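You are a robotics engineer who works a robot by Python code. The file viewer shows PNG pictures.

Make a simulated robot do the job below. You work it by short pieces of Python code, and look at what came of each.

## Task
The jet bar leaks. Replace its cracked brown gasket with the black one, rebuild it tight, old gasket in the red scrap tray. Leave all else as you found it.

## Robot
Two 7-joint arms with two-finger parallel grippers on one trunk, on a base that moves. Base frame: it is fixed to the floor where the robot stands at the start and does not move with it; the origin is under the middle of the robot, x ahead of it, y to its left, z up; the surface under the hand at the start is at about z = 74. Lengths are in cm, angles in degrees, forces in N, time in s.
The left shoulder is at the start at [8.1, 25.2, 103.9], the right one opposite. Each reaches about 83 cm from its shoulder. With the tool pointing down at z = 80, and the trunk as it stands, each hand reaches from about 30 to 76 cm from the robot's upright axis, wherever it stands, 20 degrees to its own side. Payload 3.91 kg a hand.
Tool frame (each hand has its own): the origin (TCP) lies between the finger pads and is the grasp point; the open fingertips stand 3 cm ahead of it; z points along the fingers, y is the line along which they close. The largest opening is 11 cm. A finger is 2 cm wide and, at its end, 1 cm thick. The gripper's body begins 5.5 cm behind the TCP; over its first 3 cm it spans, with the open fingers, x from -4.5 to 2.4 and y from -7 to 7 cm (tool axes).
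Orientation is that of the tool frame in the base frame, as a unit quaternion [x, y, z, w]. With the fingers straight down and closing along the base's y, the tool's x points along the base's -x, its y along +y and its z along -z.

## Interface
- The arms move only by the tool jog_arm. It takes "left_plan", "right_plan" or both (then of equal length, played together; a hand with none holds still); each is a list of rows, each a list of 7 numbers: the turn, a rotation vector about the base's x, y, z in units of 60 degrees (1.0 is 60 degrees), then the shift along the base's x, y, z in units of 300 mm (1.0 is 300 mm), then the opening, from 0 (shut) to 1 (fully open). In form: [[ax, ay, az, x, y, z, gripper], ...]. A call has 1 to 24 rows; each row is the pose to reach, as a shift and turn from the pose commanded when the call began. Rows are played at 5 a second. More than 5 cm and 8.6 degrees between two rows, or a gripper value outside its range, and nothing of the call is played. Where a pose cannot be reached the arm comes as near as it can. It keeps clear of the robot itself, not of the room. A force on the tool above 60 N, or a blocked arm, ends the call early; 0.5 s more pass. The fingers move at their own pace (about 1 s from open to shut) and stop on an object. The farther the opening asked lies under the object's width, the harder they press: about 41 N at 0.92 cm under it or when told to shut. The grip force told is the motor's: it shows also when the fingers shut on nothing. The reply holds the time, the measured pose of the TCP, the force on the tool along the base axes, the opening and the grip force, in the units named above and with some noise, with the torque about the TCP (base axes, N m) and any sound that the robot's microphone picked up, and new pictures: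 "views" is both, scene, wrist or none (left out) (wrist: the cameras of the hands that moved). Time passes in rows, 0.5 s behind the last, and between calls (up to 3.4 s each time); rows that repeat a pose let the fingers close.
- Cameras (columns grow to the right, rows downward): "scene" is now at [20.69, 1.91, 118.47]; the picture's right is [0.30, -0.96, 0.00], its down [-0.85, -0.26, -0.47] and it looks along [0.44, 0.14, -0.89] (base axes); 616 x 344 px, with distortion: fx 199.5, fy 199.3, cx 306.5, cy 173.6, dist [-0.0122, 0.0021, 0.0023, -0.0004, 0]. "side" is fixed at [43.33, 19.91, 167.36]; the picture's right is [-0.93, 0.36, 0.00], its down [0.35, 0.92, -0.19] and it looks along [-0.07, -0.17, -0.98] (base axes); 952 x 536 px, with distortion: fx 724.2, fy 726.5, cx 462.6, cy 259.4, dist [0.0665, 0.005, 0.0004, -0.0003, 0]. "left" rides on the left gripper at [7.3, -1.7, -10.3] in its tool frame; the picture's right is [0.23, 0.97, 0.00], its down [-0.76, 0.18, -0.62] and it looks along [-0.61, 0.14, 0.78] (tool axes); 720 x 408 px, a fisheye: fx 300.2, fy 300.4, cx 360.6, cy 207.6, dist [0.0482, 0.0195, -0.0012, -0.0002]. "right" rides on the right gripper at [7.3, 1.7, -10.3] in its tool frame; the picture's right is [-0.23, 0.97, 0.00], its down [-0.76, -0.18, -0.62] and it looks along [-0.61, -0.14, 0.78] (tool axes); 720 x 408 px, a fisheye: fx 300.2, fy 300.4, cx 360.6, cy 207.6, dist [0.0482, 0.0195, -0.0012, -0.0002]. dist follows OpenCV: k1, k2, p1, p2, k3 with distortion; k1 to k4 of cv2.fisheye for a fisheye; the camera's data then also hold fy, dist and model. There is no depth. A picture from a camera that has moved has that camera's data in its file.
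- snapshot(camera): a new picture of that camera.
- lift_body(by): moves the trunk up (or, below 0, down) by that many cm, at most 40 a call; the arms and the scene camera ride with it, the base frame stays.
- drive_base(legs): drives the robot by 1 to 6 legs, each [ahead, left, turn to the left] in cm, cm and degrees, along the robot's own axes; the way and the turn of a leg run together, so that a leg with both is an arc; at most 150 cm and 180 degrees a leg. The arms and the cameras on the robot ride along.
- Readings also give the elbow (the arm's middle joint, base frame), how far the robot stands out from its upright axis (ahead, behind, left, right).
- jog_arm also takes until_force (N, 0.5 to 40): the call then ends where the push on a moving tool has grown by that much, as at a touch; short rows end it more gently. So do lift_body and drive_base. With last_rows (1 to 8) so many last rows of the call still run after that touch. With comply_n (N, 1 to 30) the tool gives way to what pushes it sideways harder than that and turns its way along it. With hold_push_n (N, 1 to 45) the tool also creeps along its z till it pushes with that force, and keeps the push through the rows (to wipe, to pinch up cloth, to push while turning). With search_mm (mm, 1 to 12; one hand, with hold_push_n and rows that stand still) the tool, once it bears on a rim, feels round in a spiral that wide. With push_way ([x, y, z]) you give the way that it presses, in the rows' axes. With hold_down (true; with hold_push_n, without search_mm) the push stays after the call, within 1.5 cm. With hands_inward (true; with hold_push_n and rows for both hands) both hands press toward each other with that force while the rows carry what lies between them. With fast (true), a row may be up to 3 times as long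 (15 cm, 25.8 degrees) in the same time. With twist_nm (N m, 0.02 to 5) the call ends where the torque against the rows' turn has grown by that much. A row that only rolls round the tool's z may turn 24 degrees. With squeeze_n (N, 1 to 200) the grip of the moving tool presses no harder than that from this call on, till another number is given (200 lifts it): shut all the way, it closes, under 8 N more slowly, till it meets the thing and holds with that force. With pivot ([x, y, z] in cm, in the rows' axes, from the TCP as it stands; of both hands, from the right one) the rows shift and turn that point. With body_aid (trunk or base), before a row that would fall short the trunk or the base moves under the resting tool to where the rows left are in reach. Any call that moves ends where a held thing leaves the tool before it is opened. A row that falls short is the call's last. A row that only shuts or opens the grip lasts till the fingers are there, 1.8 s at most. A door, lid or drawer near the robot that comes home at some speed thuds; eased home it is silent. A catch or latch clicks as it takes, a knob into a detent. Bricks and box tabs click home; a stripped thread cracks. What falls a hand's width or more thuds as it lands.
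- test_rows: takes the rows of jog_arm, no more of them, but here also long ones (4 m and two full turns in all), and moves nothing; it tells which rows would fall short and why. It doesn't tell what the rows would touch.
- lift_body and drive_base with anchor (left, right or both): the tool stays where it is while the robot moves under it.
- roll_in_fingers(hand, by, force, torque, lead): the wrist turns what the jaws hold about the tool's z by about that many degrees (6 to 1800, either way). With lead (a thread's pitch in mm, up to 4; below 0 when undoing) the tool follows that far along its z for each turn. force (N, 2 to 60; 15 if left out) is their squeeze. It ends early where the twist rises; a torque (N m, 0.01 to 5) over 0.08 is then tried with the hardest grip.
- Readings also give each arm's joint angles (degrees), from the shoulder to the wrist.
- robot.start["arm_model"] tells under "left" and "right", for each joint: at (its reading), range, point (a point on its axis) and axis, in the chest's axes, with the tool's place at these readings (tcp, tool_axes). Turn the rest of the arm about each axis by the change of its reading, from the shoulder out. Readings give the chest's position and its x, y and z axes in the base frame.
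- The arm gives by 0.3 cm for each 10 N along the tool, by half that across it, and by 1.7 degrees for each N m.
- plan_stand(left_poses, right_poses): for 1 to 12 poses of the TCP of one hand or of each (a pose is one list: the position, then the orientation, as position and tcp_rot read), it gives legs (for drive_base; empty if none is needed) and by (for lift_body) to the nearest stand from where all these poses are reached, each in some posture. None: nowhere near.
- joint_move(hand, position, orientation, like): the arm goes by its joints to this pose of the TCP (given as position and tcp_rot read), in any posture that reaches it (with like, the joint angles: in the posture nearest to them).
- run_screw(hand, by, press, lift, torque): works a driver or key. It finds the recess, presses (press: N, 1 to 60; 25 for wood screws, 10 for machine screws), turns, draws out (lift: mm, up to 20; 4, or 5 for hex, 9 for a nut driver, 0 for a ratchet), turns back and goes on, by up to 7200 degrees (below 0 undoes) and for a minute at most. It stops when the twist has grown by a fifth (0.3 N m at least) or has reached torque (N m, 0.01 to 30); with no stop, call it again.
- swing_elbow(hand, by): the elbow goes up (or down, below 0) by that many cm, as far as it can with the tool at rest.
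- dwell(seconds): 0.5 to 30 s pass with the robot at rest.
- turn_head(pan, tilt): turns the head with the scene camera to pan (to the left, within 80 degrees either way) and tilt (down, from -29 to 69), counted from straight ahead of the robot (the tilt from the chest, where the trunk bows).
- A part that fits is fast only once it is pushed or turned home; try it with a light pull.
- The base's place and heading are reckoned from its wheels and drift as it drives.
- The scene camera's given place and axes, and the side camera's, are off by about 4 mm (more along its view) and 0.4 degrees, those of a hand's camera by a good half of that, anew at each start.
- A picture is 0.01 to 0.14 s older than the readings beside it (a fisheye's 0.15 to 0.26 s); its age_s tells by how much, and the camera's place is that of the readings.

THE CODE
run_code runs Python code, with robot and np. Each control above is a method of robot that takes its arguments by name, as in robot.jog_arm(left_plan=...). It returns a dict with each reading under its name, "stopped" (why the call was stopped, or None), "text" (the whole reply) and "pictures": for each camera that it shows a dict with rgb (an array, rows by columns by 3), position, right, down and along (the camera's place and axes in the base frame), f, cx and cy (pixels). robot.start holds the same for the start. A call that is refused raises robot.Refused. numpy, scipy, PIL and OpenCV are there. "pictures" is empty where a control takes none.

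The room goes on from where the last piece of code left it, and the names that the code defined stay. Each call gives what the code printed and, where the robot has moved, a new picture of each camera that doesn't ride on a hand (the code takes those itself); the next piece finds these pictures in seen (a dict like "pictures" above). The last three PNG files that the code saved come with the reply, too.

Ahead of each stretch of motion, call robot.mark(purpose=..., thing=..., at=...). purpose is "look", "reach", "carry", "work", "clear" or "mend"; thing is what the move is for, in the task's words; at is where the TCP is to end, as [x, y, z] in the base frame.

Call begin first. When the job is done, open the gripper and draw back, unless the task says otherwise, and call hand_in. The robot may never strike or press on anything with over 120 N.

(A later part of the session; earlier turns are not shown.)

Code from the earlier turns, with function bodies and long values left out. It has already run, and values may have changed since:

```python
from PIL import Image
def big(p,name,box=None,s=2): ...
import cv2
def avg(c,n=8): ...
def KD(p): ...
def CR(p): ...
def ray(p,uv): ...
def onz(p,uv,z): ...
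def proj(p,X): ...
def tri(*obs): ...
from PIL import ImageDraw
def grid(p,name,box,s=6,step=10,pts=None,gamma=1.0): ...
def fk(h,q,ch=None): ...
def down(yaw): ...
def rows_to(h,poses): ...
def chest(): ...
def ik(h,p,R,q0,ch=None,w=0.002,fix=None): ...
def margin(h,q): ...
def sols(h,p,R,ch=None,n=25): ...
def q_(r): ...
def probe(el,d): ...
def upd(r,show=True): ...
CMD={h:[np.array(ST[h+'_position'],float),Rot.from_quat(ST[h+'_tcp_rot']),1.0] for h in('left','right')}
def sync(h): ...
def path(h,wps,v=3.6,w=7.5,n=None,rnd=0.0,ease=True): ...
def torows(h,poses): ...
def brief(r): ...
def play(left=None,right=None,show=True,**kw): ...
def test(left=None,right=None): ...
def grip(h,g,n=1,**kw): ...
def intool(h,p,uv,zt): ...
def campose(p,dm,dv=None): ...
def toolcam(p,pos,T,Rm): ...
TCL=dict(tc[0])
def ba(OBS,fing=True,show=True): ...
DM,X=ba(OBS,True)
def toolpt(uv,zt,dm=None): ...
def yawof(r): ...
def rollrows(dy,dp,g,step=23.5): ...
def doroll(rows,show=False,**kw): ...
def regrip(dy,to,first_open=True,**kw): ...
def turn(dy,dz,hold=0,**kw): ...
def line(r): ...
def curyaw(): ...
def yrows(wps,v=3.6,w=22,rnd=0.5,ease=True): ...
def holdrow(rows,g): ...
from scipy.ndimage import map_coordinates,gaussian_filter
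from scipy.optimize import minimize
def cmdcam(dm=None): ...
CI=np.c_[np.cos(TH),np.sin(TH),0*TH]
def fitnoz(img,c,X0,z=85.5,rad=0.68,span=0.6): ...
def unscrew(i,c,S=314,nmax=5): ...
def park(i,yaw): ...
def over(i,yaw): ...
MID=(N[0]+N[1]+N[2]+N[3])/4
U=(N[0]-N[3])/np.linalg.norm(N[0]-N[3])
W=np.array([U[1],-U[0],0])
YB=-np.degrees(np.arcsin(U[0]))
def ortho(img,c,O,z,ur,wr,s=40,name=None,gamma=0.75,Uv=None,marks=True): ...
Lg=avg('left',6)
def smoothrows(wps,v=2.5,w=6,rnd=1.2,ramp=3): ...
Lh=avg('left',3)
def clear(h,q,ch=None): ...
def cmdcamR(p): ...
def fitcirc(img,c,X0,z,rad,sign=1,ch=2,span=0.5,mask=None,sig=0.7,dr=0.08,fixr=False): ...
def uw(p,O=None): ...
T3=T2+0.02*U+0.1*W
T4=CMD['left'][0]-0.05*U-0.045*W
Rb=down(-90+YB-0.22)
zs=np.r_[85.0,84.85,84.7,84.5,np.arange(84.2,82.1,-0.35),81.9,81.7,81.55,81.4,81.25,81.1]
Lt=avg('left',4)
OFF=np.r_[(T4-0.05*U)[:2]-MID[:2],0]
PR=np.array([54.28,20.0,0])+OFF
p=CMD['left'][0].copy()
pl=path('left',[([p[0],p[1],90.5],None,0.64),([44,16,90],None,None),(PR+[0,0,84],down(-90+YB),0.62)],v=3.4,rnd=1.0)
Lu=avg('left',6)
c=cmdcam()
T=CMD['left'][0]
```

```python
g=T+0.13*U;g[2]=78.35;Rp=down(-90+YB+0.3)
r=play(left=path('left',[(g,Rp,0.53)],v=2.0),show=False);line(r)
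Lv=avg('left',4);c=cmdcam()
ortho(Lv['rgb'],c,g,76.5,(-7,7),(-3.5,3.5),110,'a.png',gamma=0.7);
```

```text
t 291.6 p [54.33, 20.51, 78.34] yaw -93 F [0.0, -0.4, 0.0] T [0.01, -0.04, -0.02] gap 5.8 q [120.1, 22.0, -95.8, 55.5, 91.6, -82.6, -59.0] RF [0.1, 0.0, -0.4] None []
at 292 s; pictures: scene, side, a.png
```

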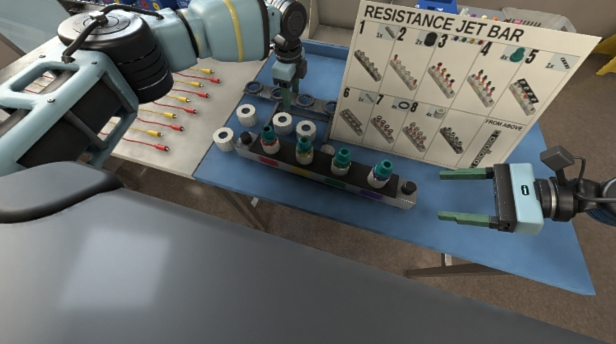

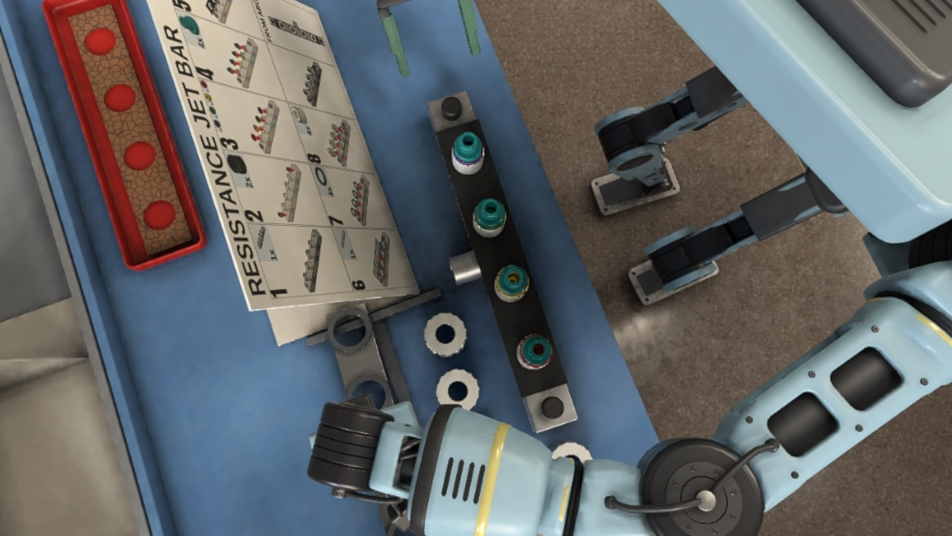

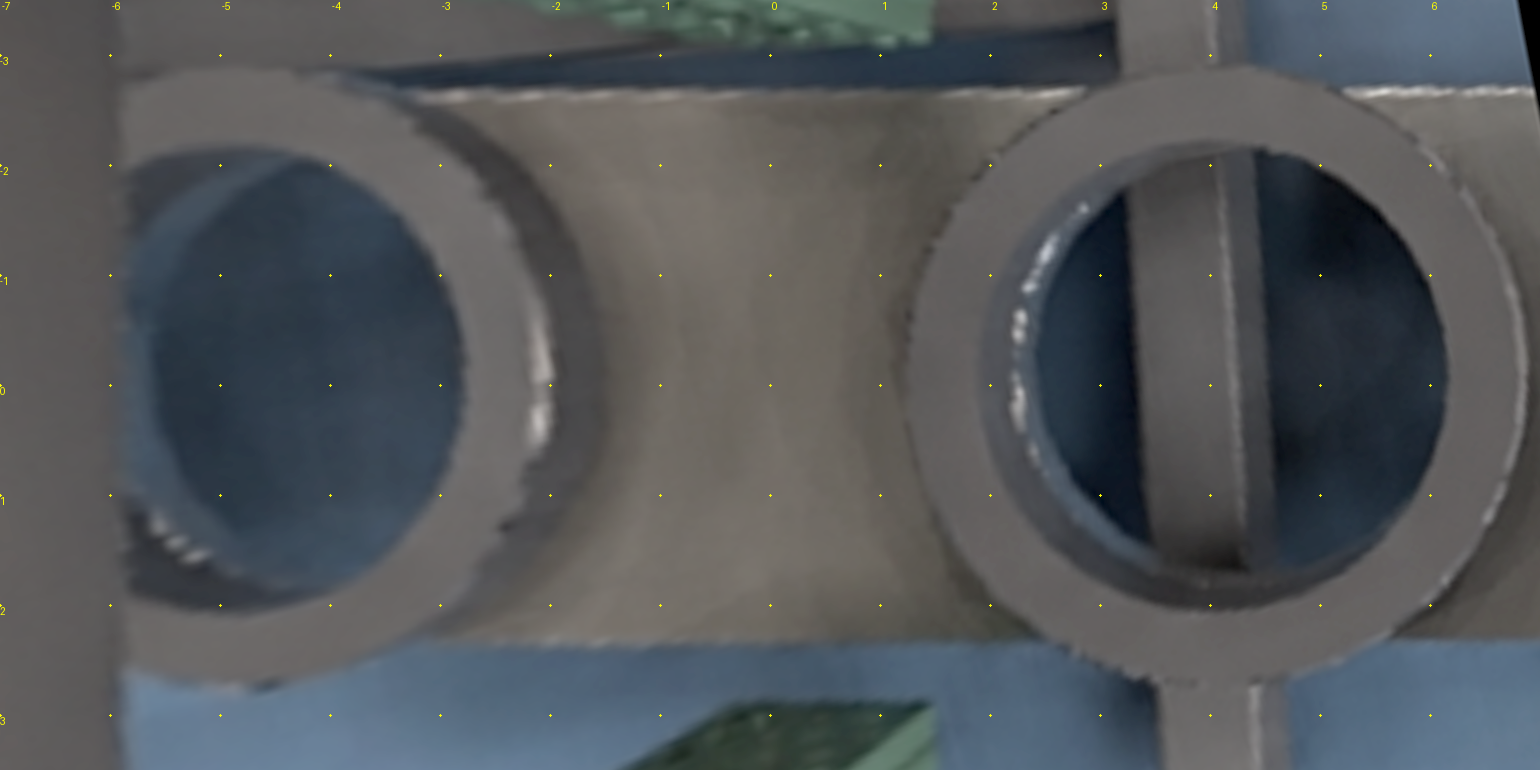

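```python
g=g-0.12*W-0.1*U+[0,0,0.1]
r=play(left=[(g,Rp,0.53),(g,Rp,0.3),(g,Rp,0.3)],squeeze_n=200,show=False);line(r)
Lw=avg('left',4)
if 5.0<r['left_finger_gap']<5.3:
    robot.mark(purpose='carry',thing='clamp plate with its four rings',at=list(np.r_[T4[:2],81.9]))
    rows=smoothrows([(g+[0,0.3,0.9],None,None),([54.4,24.0,81],None,None),([50,24.8,87],None,None),([39,20,90.8],None,None),(np.r_[T4[:2],90.3],yawof(Rb),None)],v=2.4,ramp=3)
    print(len(rows),robot.test_rows(left_plan=rows)['text'])
    r=doroll(rows);line(r)
    Lx=avg('left',6);c=cmdcam();T=CMD['left'][0]
    grid(Lx,'a.png',(270,0,470,260),6,gamma=0.7)
    grid(avg('scene',6),'c.png',(220,90,440,220),7,gamma=0.8)
```

```text
t 293.1 p [54.37, 20.49, 78.31] yaw -93 F [-0.49, 0.62, -0.08] T [-0.02, -0.02, 0.01] gap 5.17 q [120.2, 22.1, -95.7, 56.0, 91.5, -82.7, -59.0] RF [-0.3, -0.2, 0.7] None []
20 every row is in reach
t 298.2 p [32.69, 5.75, 90.39] yaw -93 F [0.1, -0.4, -4.5] T [0.05, 0.03, 0.02] gap 5.17 q [134.6, 23.9, -92.5, 108.4, 100.3, -88.4, -9.1] RF [0.0, 0.5, 0.2] None []
at 298 s; pictures: scene, side, a.png, c.png
```

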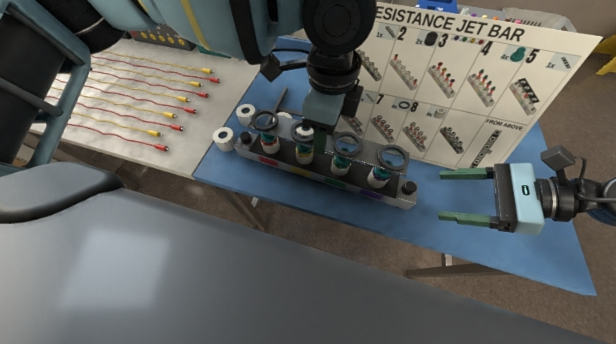

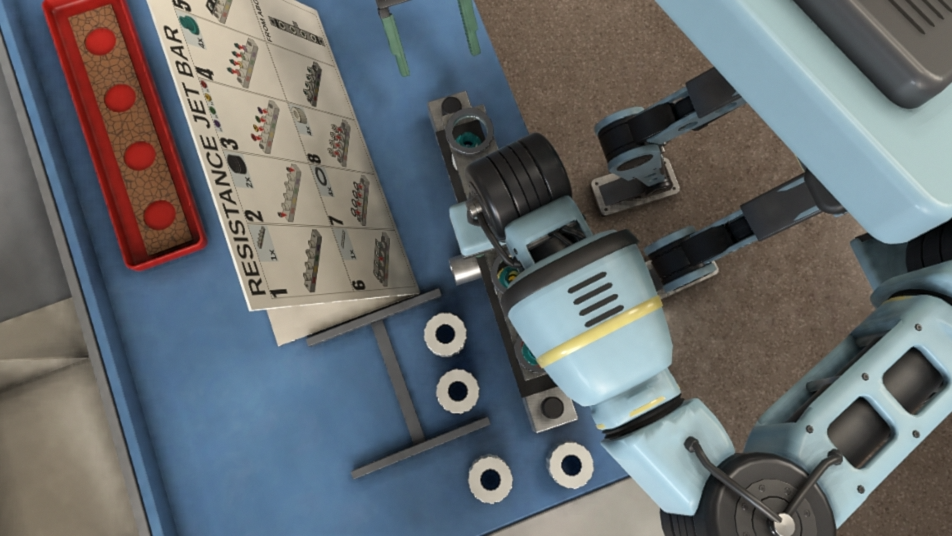

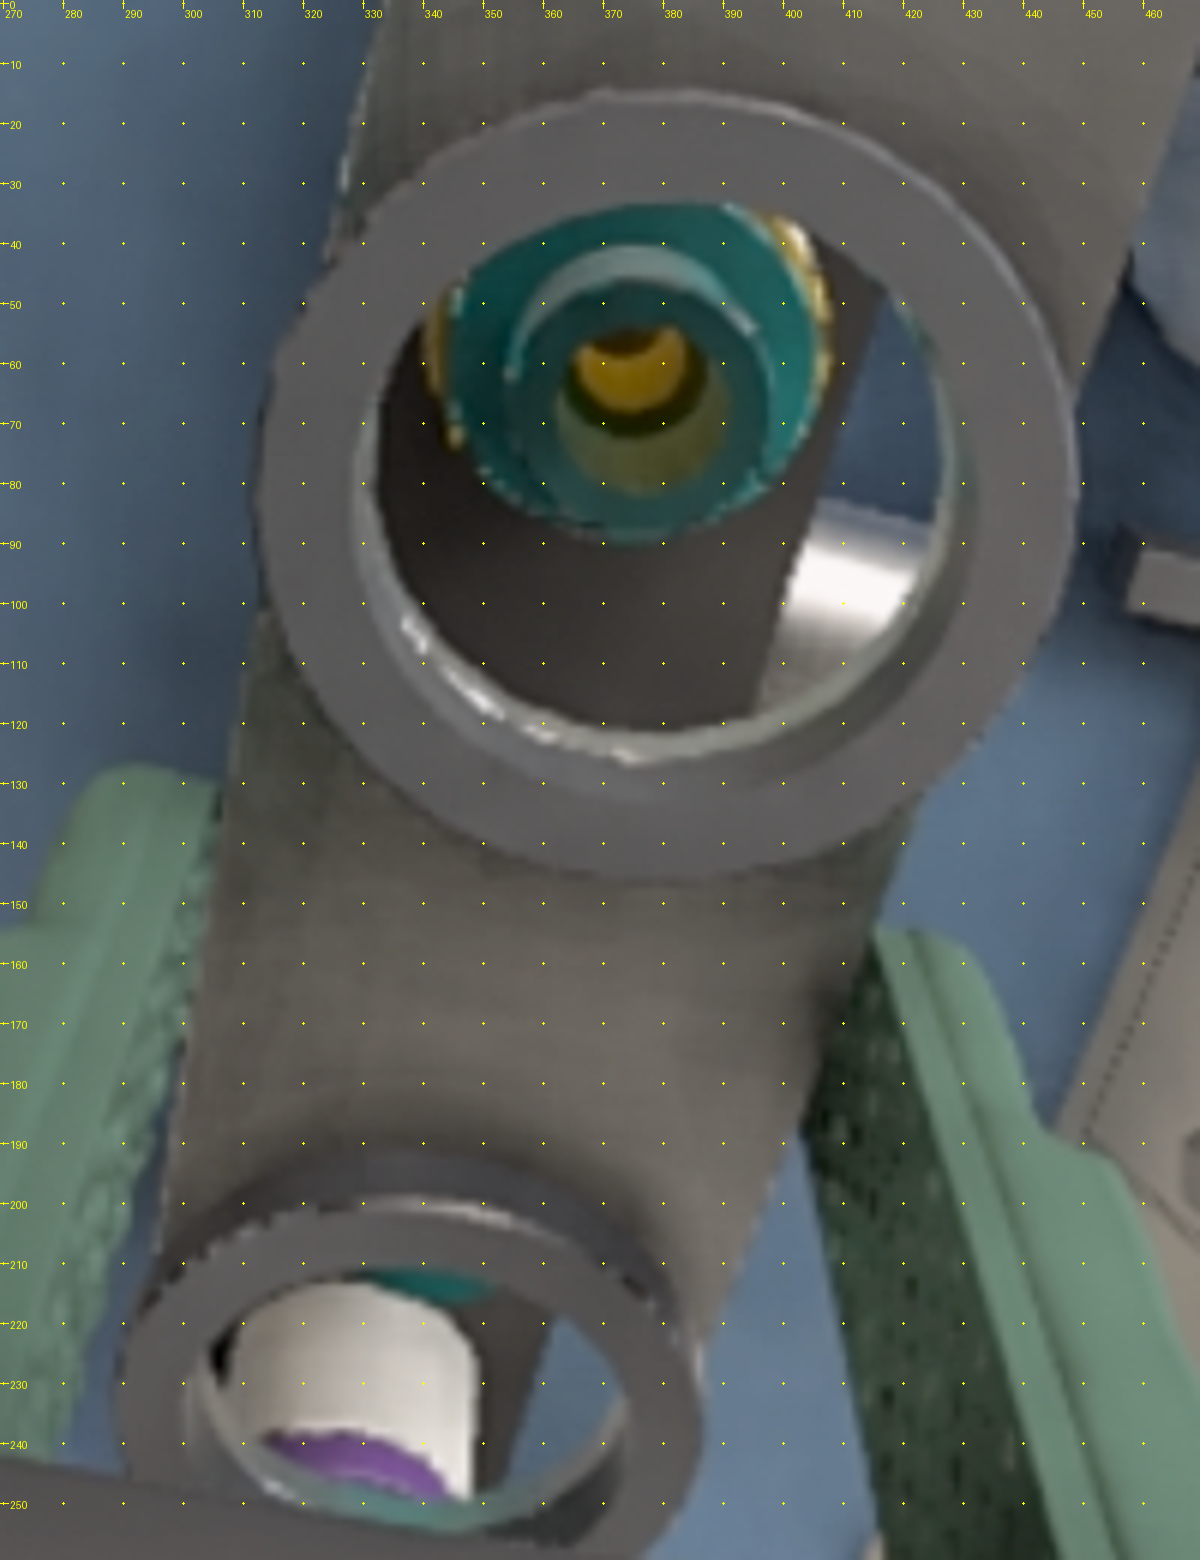

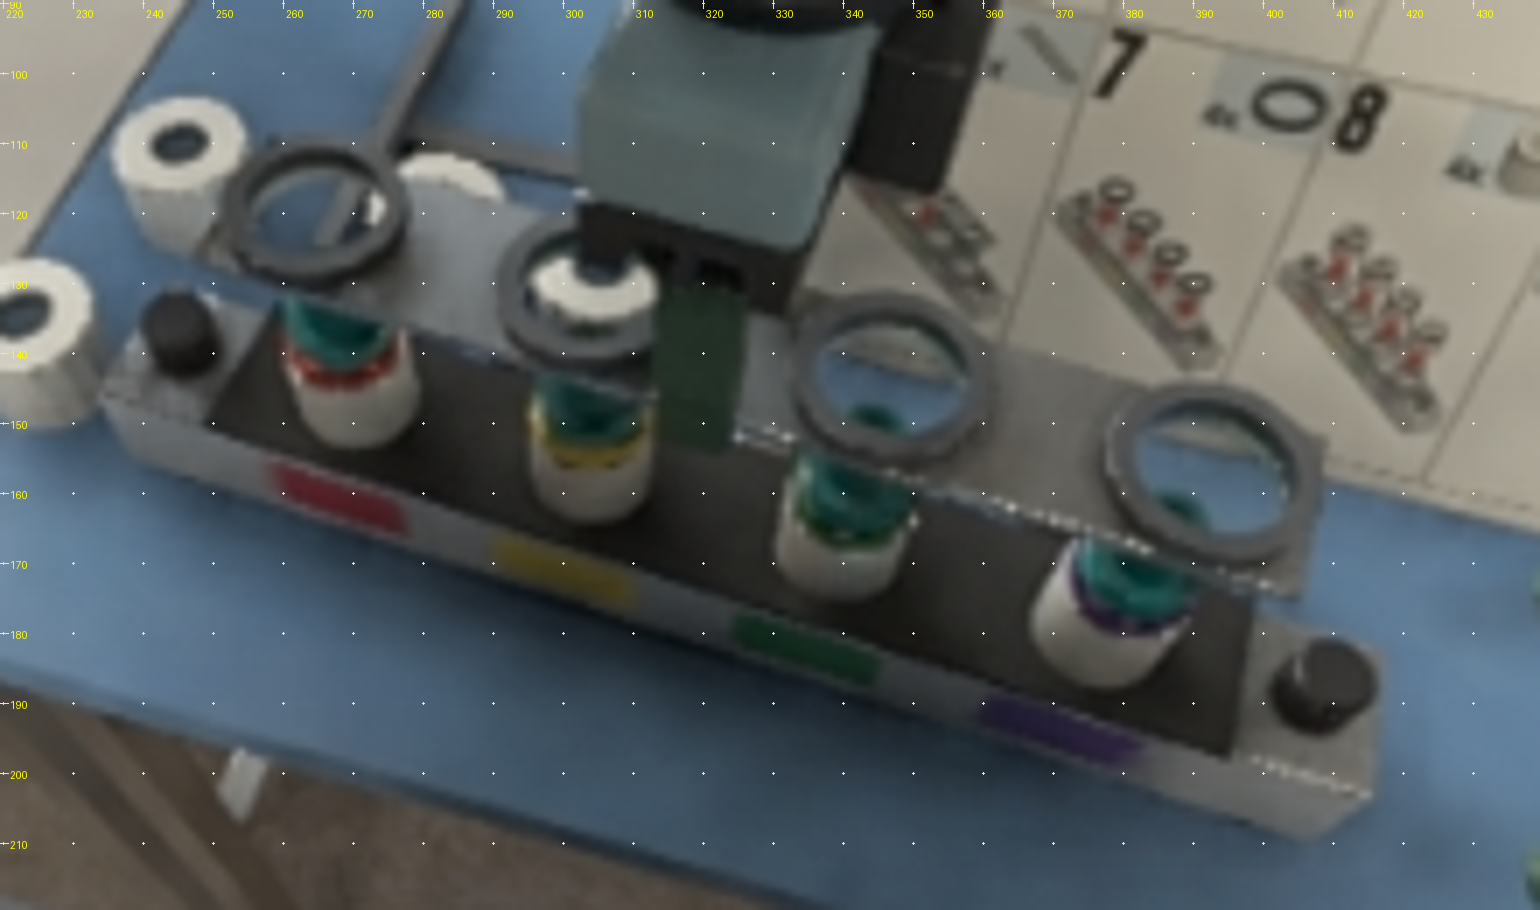

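```python
def tooloverlay(L_,zt,name,s=110):
    c=campose(TCL,DM);xs=np.arange(-7,7.3,1/s);ys=np.arange(-3.3,3.3,1/s);xx,yy=np.meshgrid(xs,ys)
    uv=proj(c,np.c_[xx.ravel(),yy.ravel(),np.full(xx.size,zt)]).reshape(*xx.shape,2).astype(np.float32)
    o=cv2.remap(L_['rgb'],uv[...,0],uv[...,1],cv2.INTER_CUBIC);o=(255*(o/255.)**0.7).astype(np.uint8)
    im=Image.fromarray(o);d=ImageDraw.Draw(im)
    for x in range(-7,8):
        d.text(((x+7)*s,0),str(x),fill='yellow')
        for y in range(-3,4): X_,Y_=(x+7)*s,(y+3.3)*s;d.ellipse([X_-1,Y_-1,X_+1,Y_+1],fill='yellow')
    if name: im.save(name)
    return im
ct=campose(TCL,DM)
def fitrings(L_,x0=0.0):
    Gs=[gaussian_filter(L_['rgb'][...,k].astype(float),0.7) for k in range(3)]
    def val(P3):
        uv=proj(ct,P3);return np.array([map_coordinates(G,[uv[:,1],uv[:,0]],order=1,mode='nearest') for G in Gs])
    def cost(x):
        u,w,a,zt,ro,ri=x;tot=0
        for sg in(1,-1):
            C=np.array([u+sg*4.32,w+sg*4.32*np.radians(a),zt]);m=(C[0]+2.8*CI[:,0])>-5.6
            for rr in(ro,ri):
                d=np.linalg.norm(val(C+(rr+0.05)*CI[m])-val(C+(rr-0.05)*CI[m]),axis=0);tot+=np.tanh(d/35).sum()
        return -tot/144/2
    best=None
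    for du in(-0.25,-0.1,0.05):
      for zt in(1.5,1.75,2.0):
        x=np.array([x0+du,0,0,zt,2.72,2.06]);s=minimize(cost,x,method='Nelder-Mead',options=dict(initial_simplex=x+np.r_[np.zeros((1,6)),np.diag([.05,.05,.3,.08,.04,.04])],xatol=2e-3,fatol=1e-4,maxiter=500))
        if best is None or s.fun<best.fun: best=s
    return best.x,-best.fun
np.set_printoptions(precision=3)
for nm,L_ in(('Lg',Lg),('Lh',Lh),('Lx',Lx),('Lw',Lw)): print(nm,fitrings(L_))
a=tooloverlay(Lg,1.7,None);b=tooloverlay(Lx,1.7,None);im=Image.new('RGB',(a.width,a.height*2));im.paste(a,(0,0));im.paste(b,(0,a.height));im.save('a.png')
a=tooloverlay(Lg,90.0-85.55,None);b=tooloverlay(Lx,90.37-85.55,None);im=Image.new('RGB',(a.width,a.height*2));im.paste(a,(0,0));im.paste(b,(0,a.height));im.save('b.png')
```

```text
Lg (array([ 0.07 , -0.   , -0.211,  1.542,  2.72 ,  2.069]), np.float64(0.5664077510601632))
Lh (array([ 0.12 , -0.008, -0.304,  1.468,  2.711,  2.055]), np.float64(0.6619272112850514))
Lx (array([-0.097, -0.005,  0.49 ,  1.561,  2.73 ,  1.809]), np.float64(0.47197357891580655))
Lw (array([-0.097, -0.012,  0.46 ,  1.533,  2.735,  2.053]), np.float64(0.5240812730981392))
at 298 s; pictures: a.png, b.png
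```

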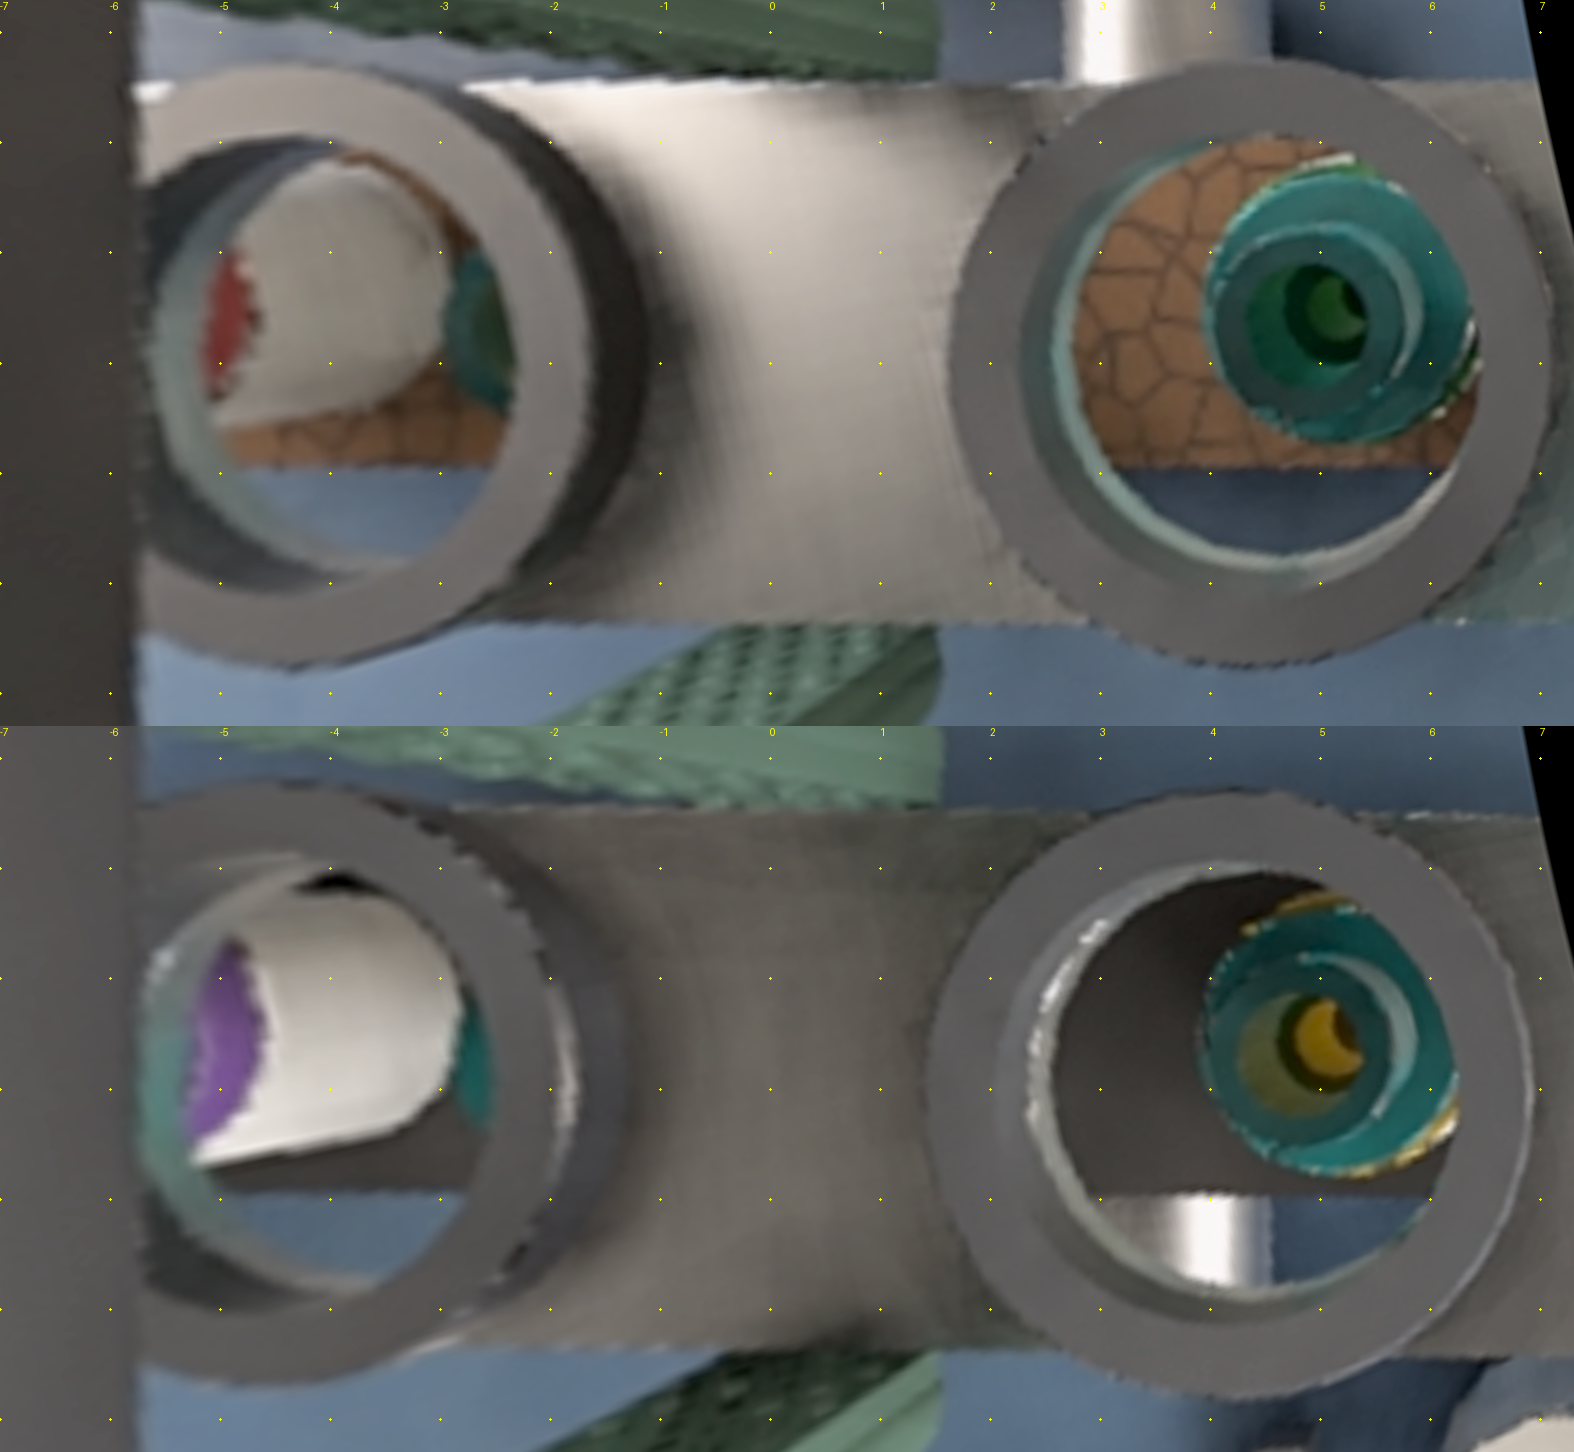

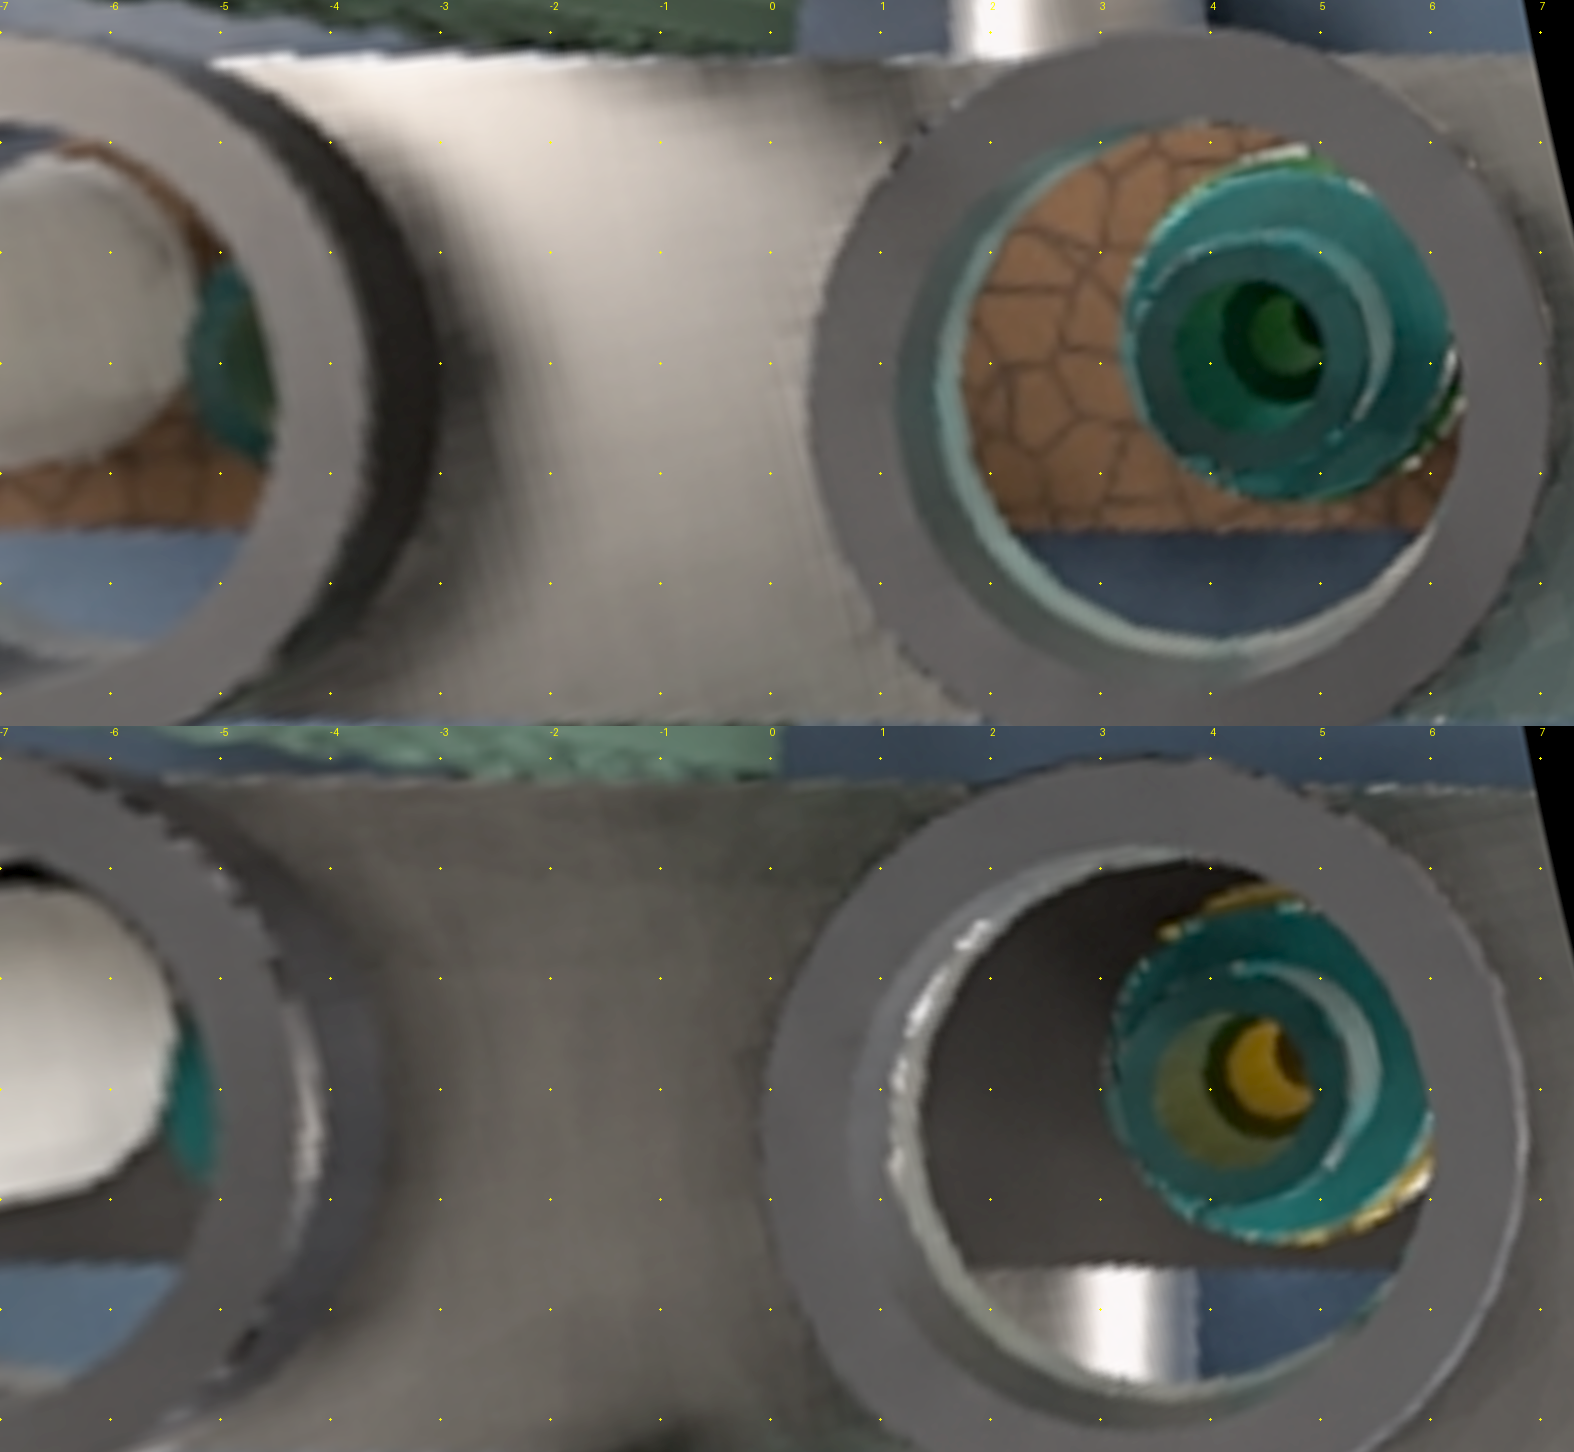

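```python
T=CMD['left'][0].copy();yb=yawof(Rb)+0.3;T5=T+0.02*U+0.02*W;T5[2]=86.9
r=play(left=path('left',[(T5+[0,0,2],down(yb),None),(T5,None,None)],v=0.8),until_force=3,show=False);line(r)
Ly=avg('left',8)
print(fitrings(Ly))
zt=r['left_position'][2]-85.55
a=tooloverlay(Ly,1.55,None);b=tooloverlay(Ly,zt,None);im=Image.new('RGB',(a.width,a.height*2));im.paste(a,(0,0));im.paste(b,(0,a.height));im.save('a.png');print(zt)
grid(avg('side',8),'c.png',(435,105,505,180),16,gamma=0.6)
```

```text
t 300.0 p [32.73, 5.7, 86.9] yaw -93 F [0.9, 0.3, -5.2] T [0.03, 0.02, -0.03] gap 5.17 q [131.2, 23.9, -94.5, 109.1, 96.3, -86.1, -8.6] RF [-0.3, 0.1, -0.1] None []
(array([-0.096,  0.008,  0.168,  1.65 ,  2.741,  1.88 ]), np.float64(0.5201075354529416))
1.3500000000000085
at 300 s; pictures: scene, side, a.png, c.png
```

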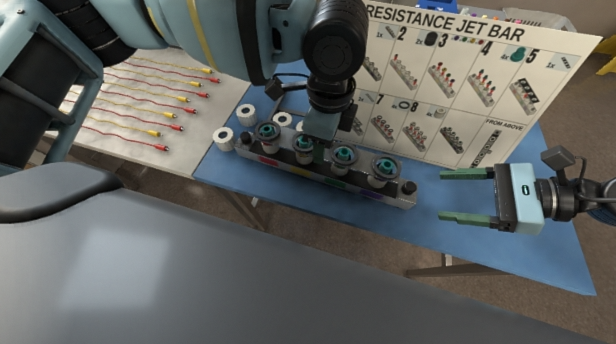

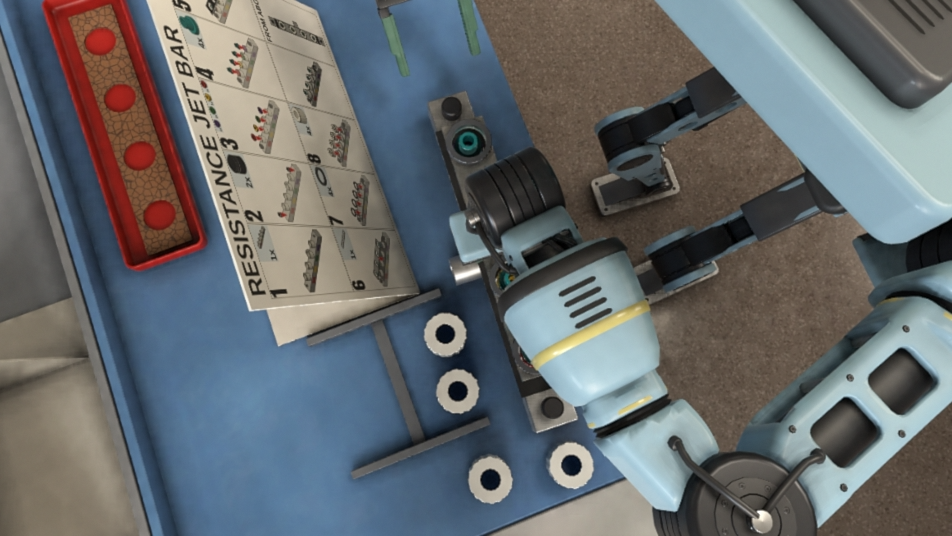

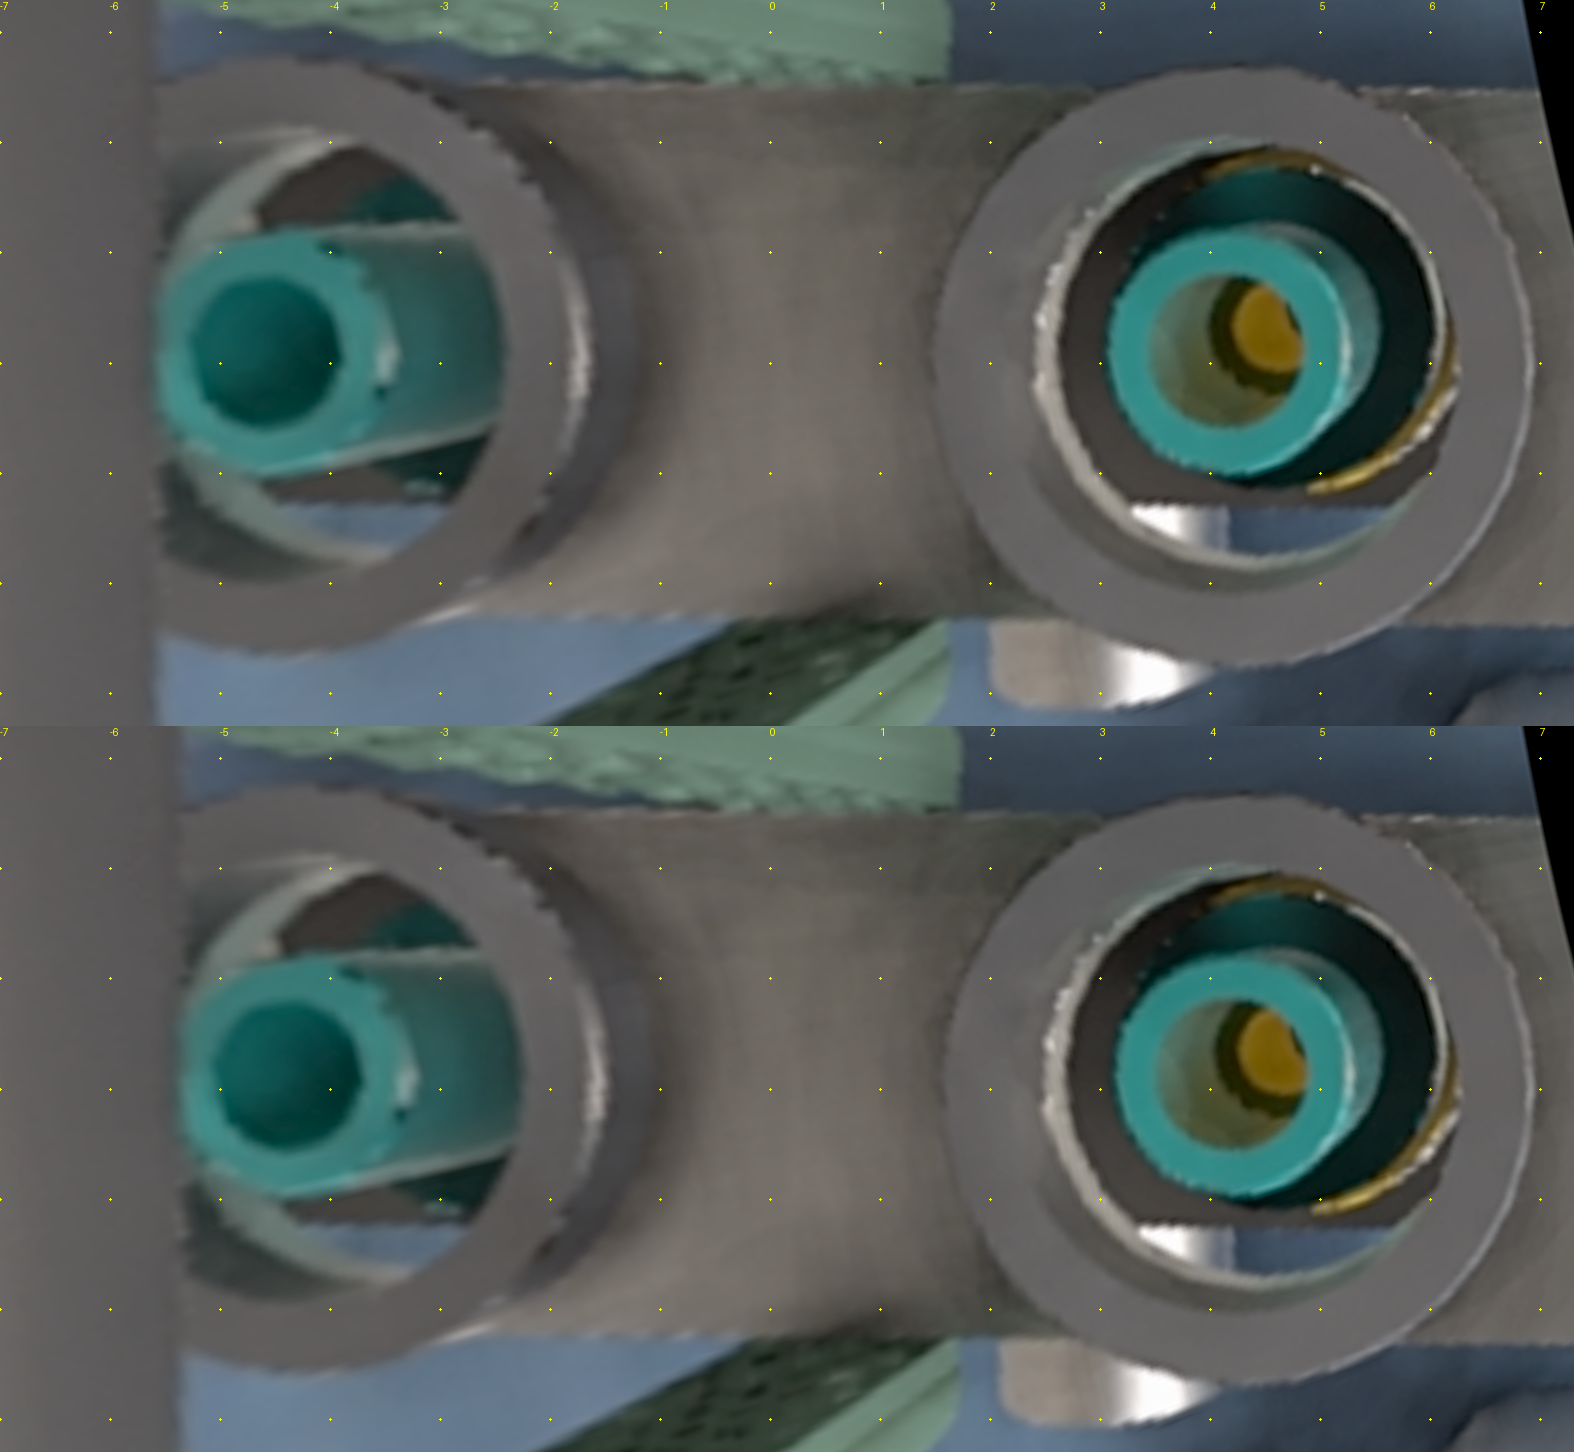

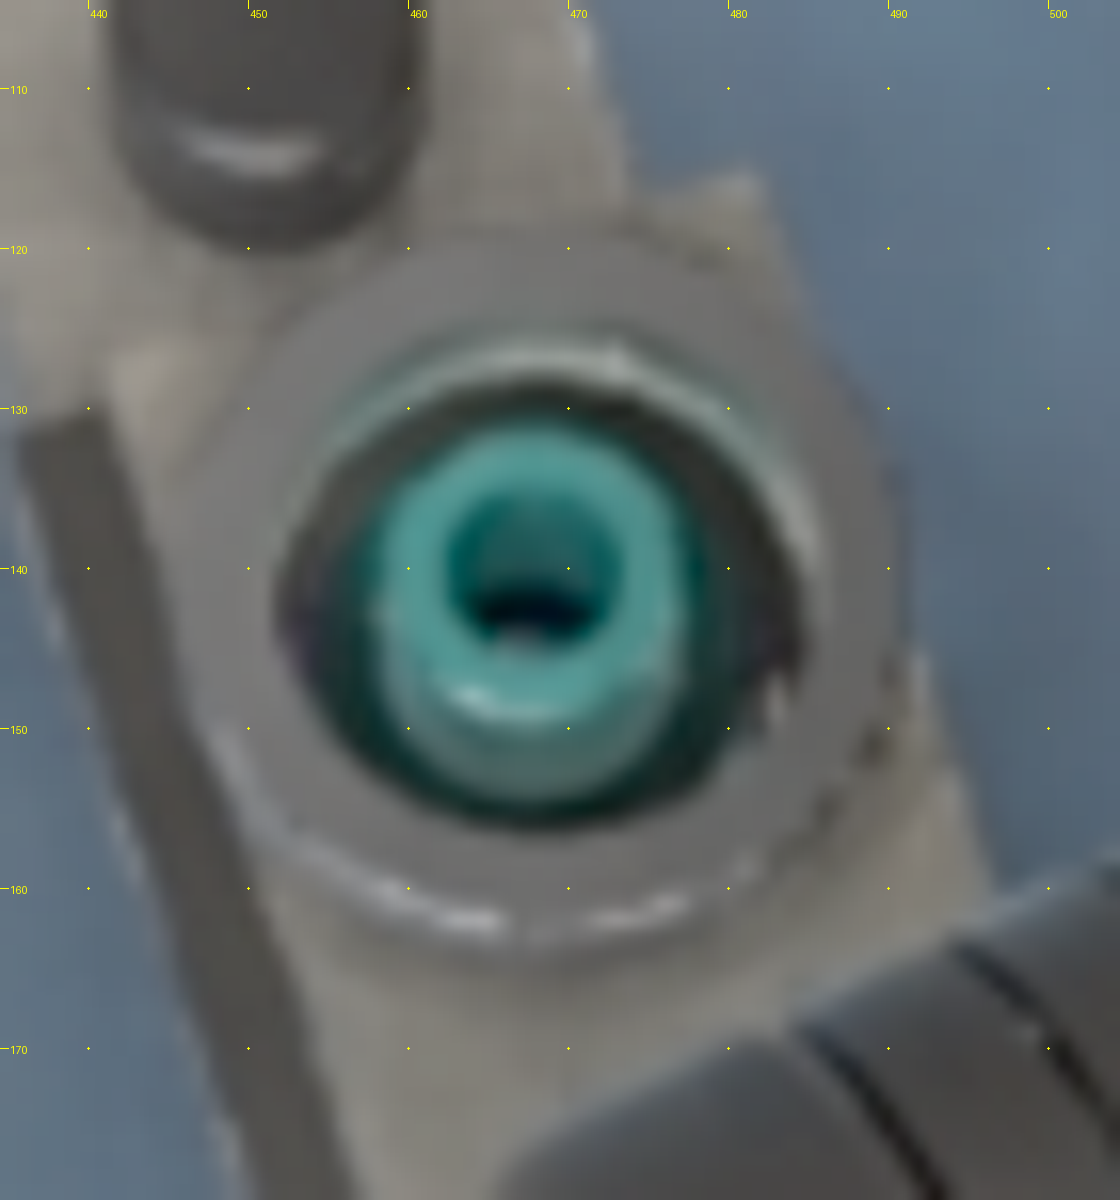

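```python
T6=T5-0.045*U-0.11*W;T6[2]=85.5;yb+=0.55
r=play(left=[(np.r_[T6[:2],z],down(yb),0.3) for z in(86.7,86.3,85.9,85.6,85.45)],until_force=3,show=False);line(r)
Ly=avg('left',8)
zt=r['left_position'][2]-85.5
a=tooloverlay(Ly,1.55,None);b=tooloverlay(Ly,zt,None);im=Image.new('RGB',(a.width,a.height*2));im.paste(a,(0,0));im.paste(b,(0,a.height));im.save('a.png');print(zt)
grid(avg('side',8),'c.png',(435,105,505,180),16,gamma=0.6)
```

```text
t 301.5 p [32.62, 5.67, 85.33] yaw -93 F [0.2, 0.4, -5.2] T [0.0, -0.02, 0.03] gap 5.17 q [130.0, 23.7, -95.8, 109.3, 94.8, -84.8, -7.7] RF [-0.1, 0.5, 0.0] None []
-0.1700000000000017
at 301 s; pictures: scene, side, a.png, c.png
```

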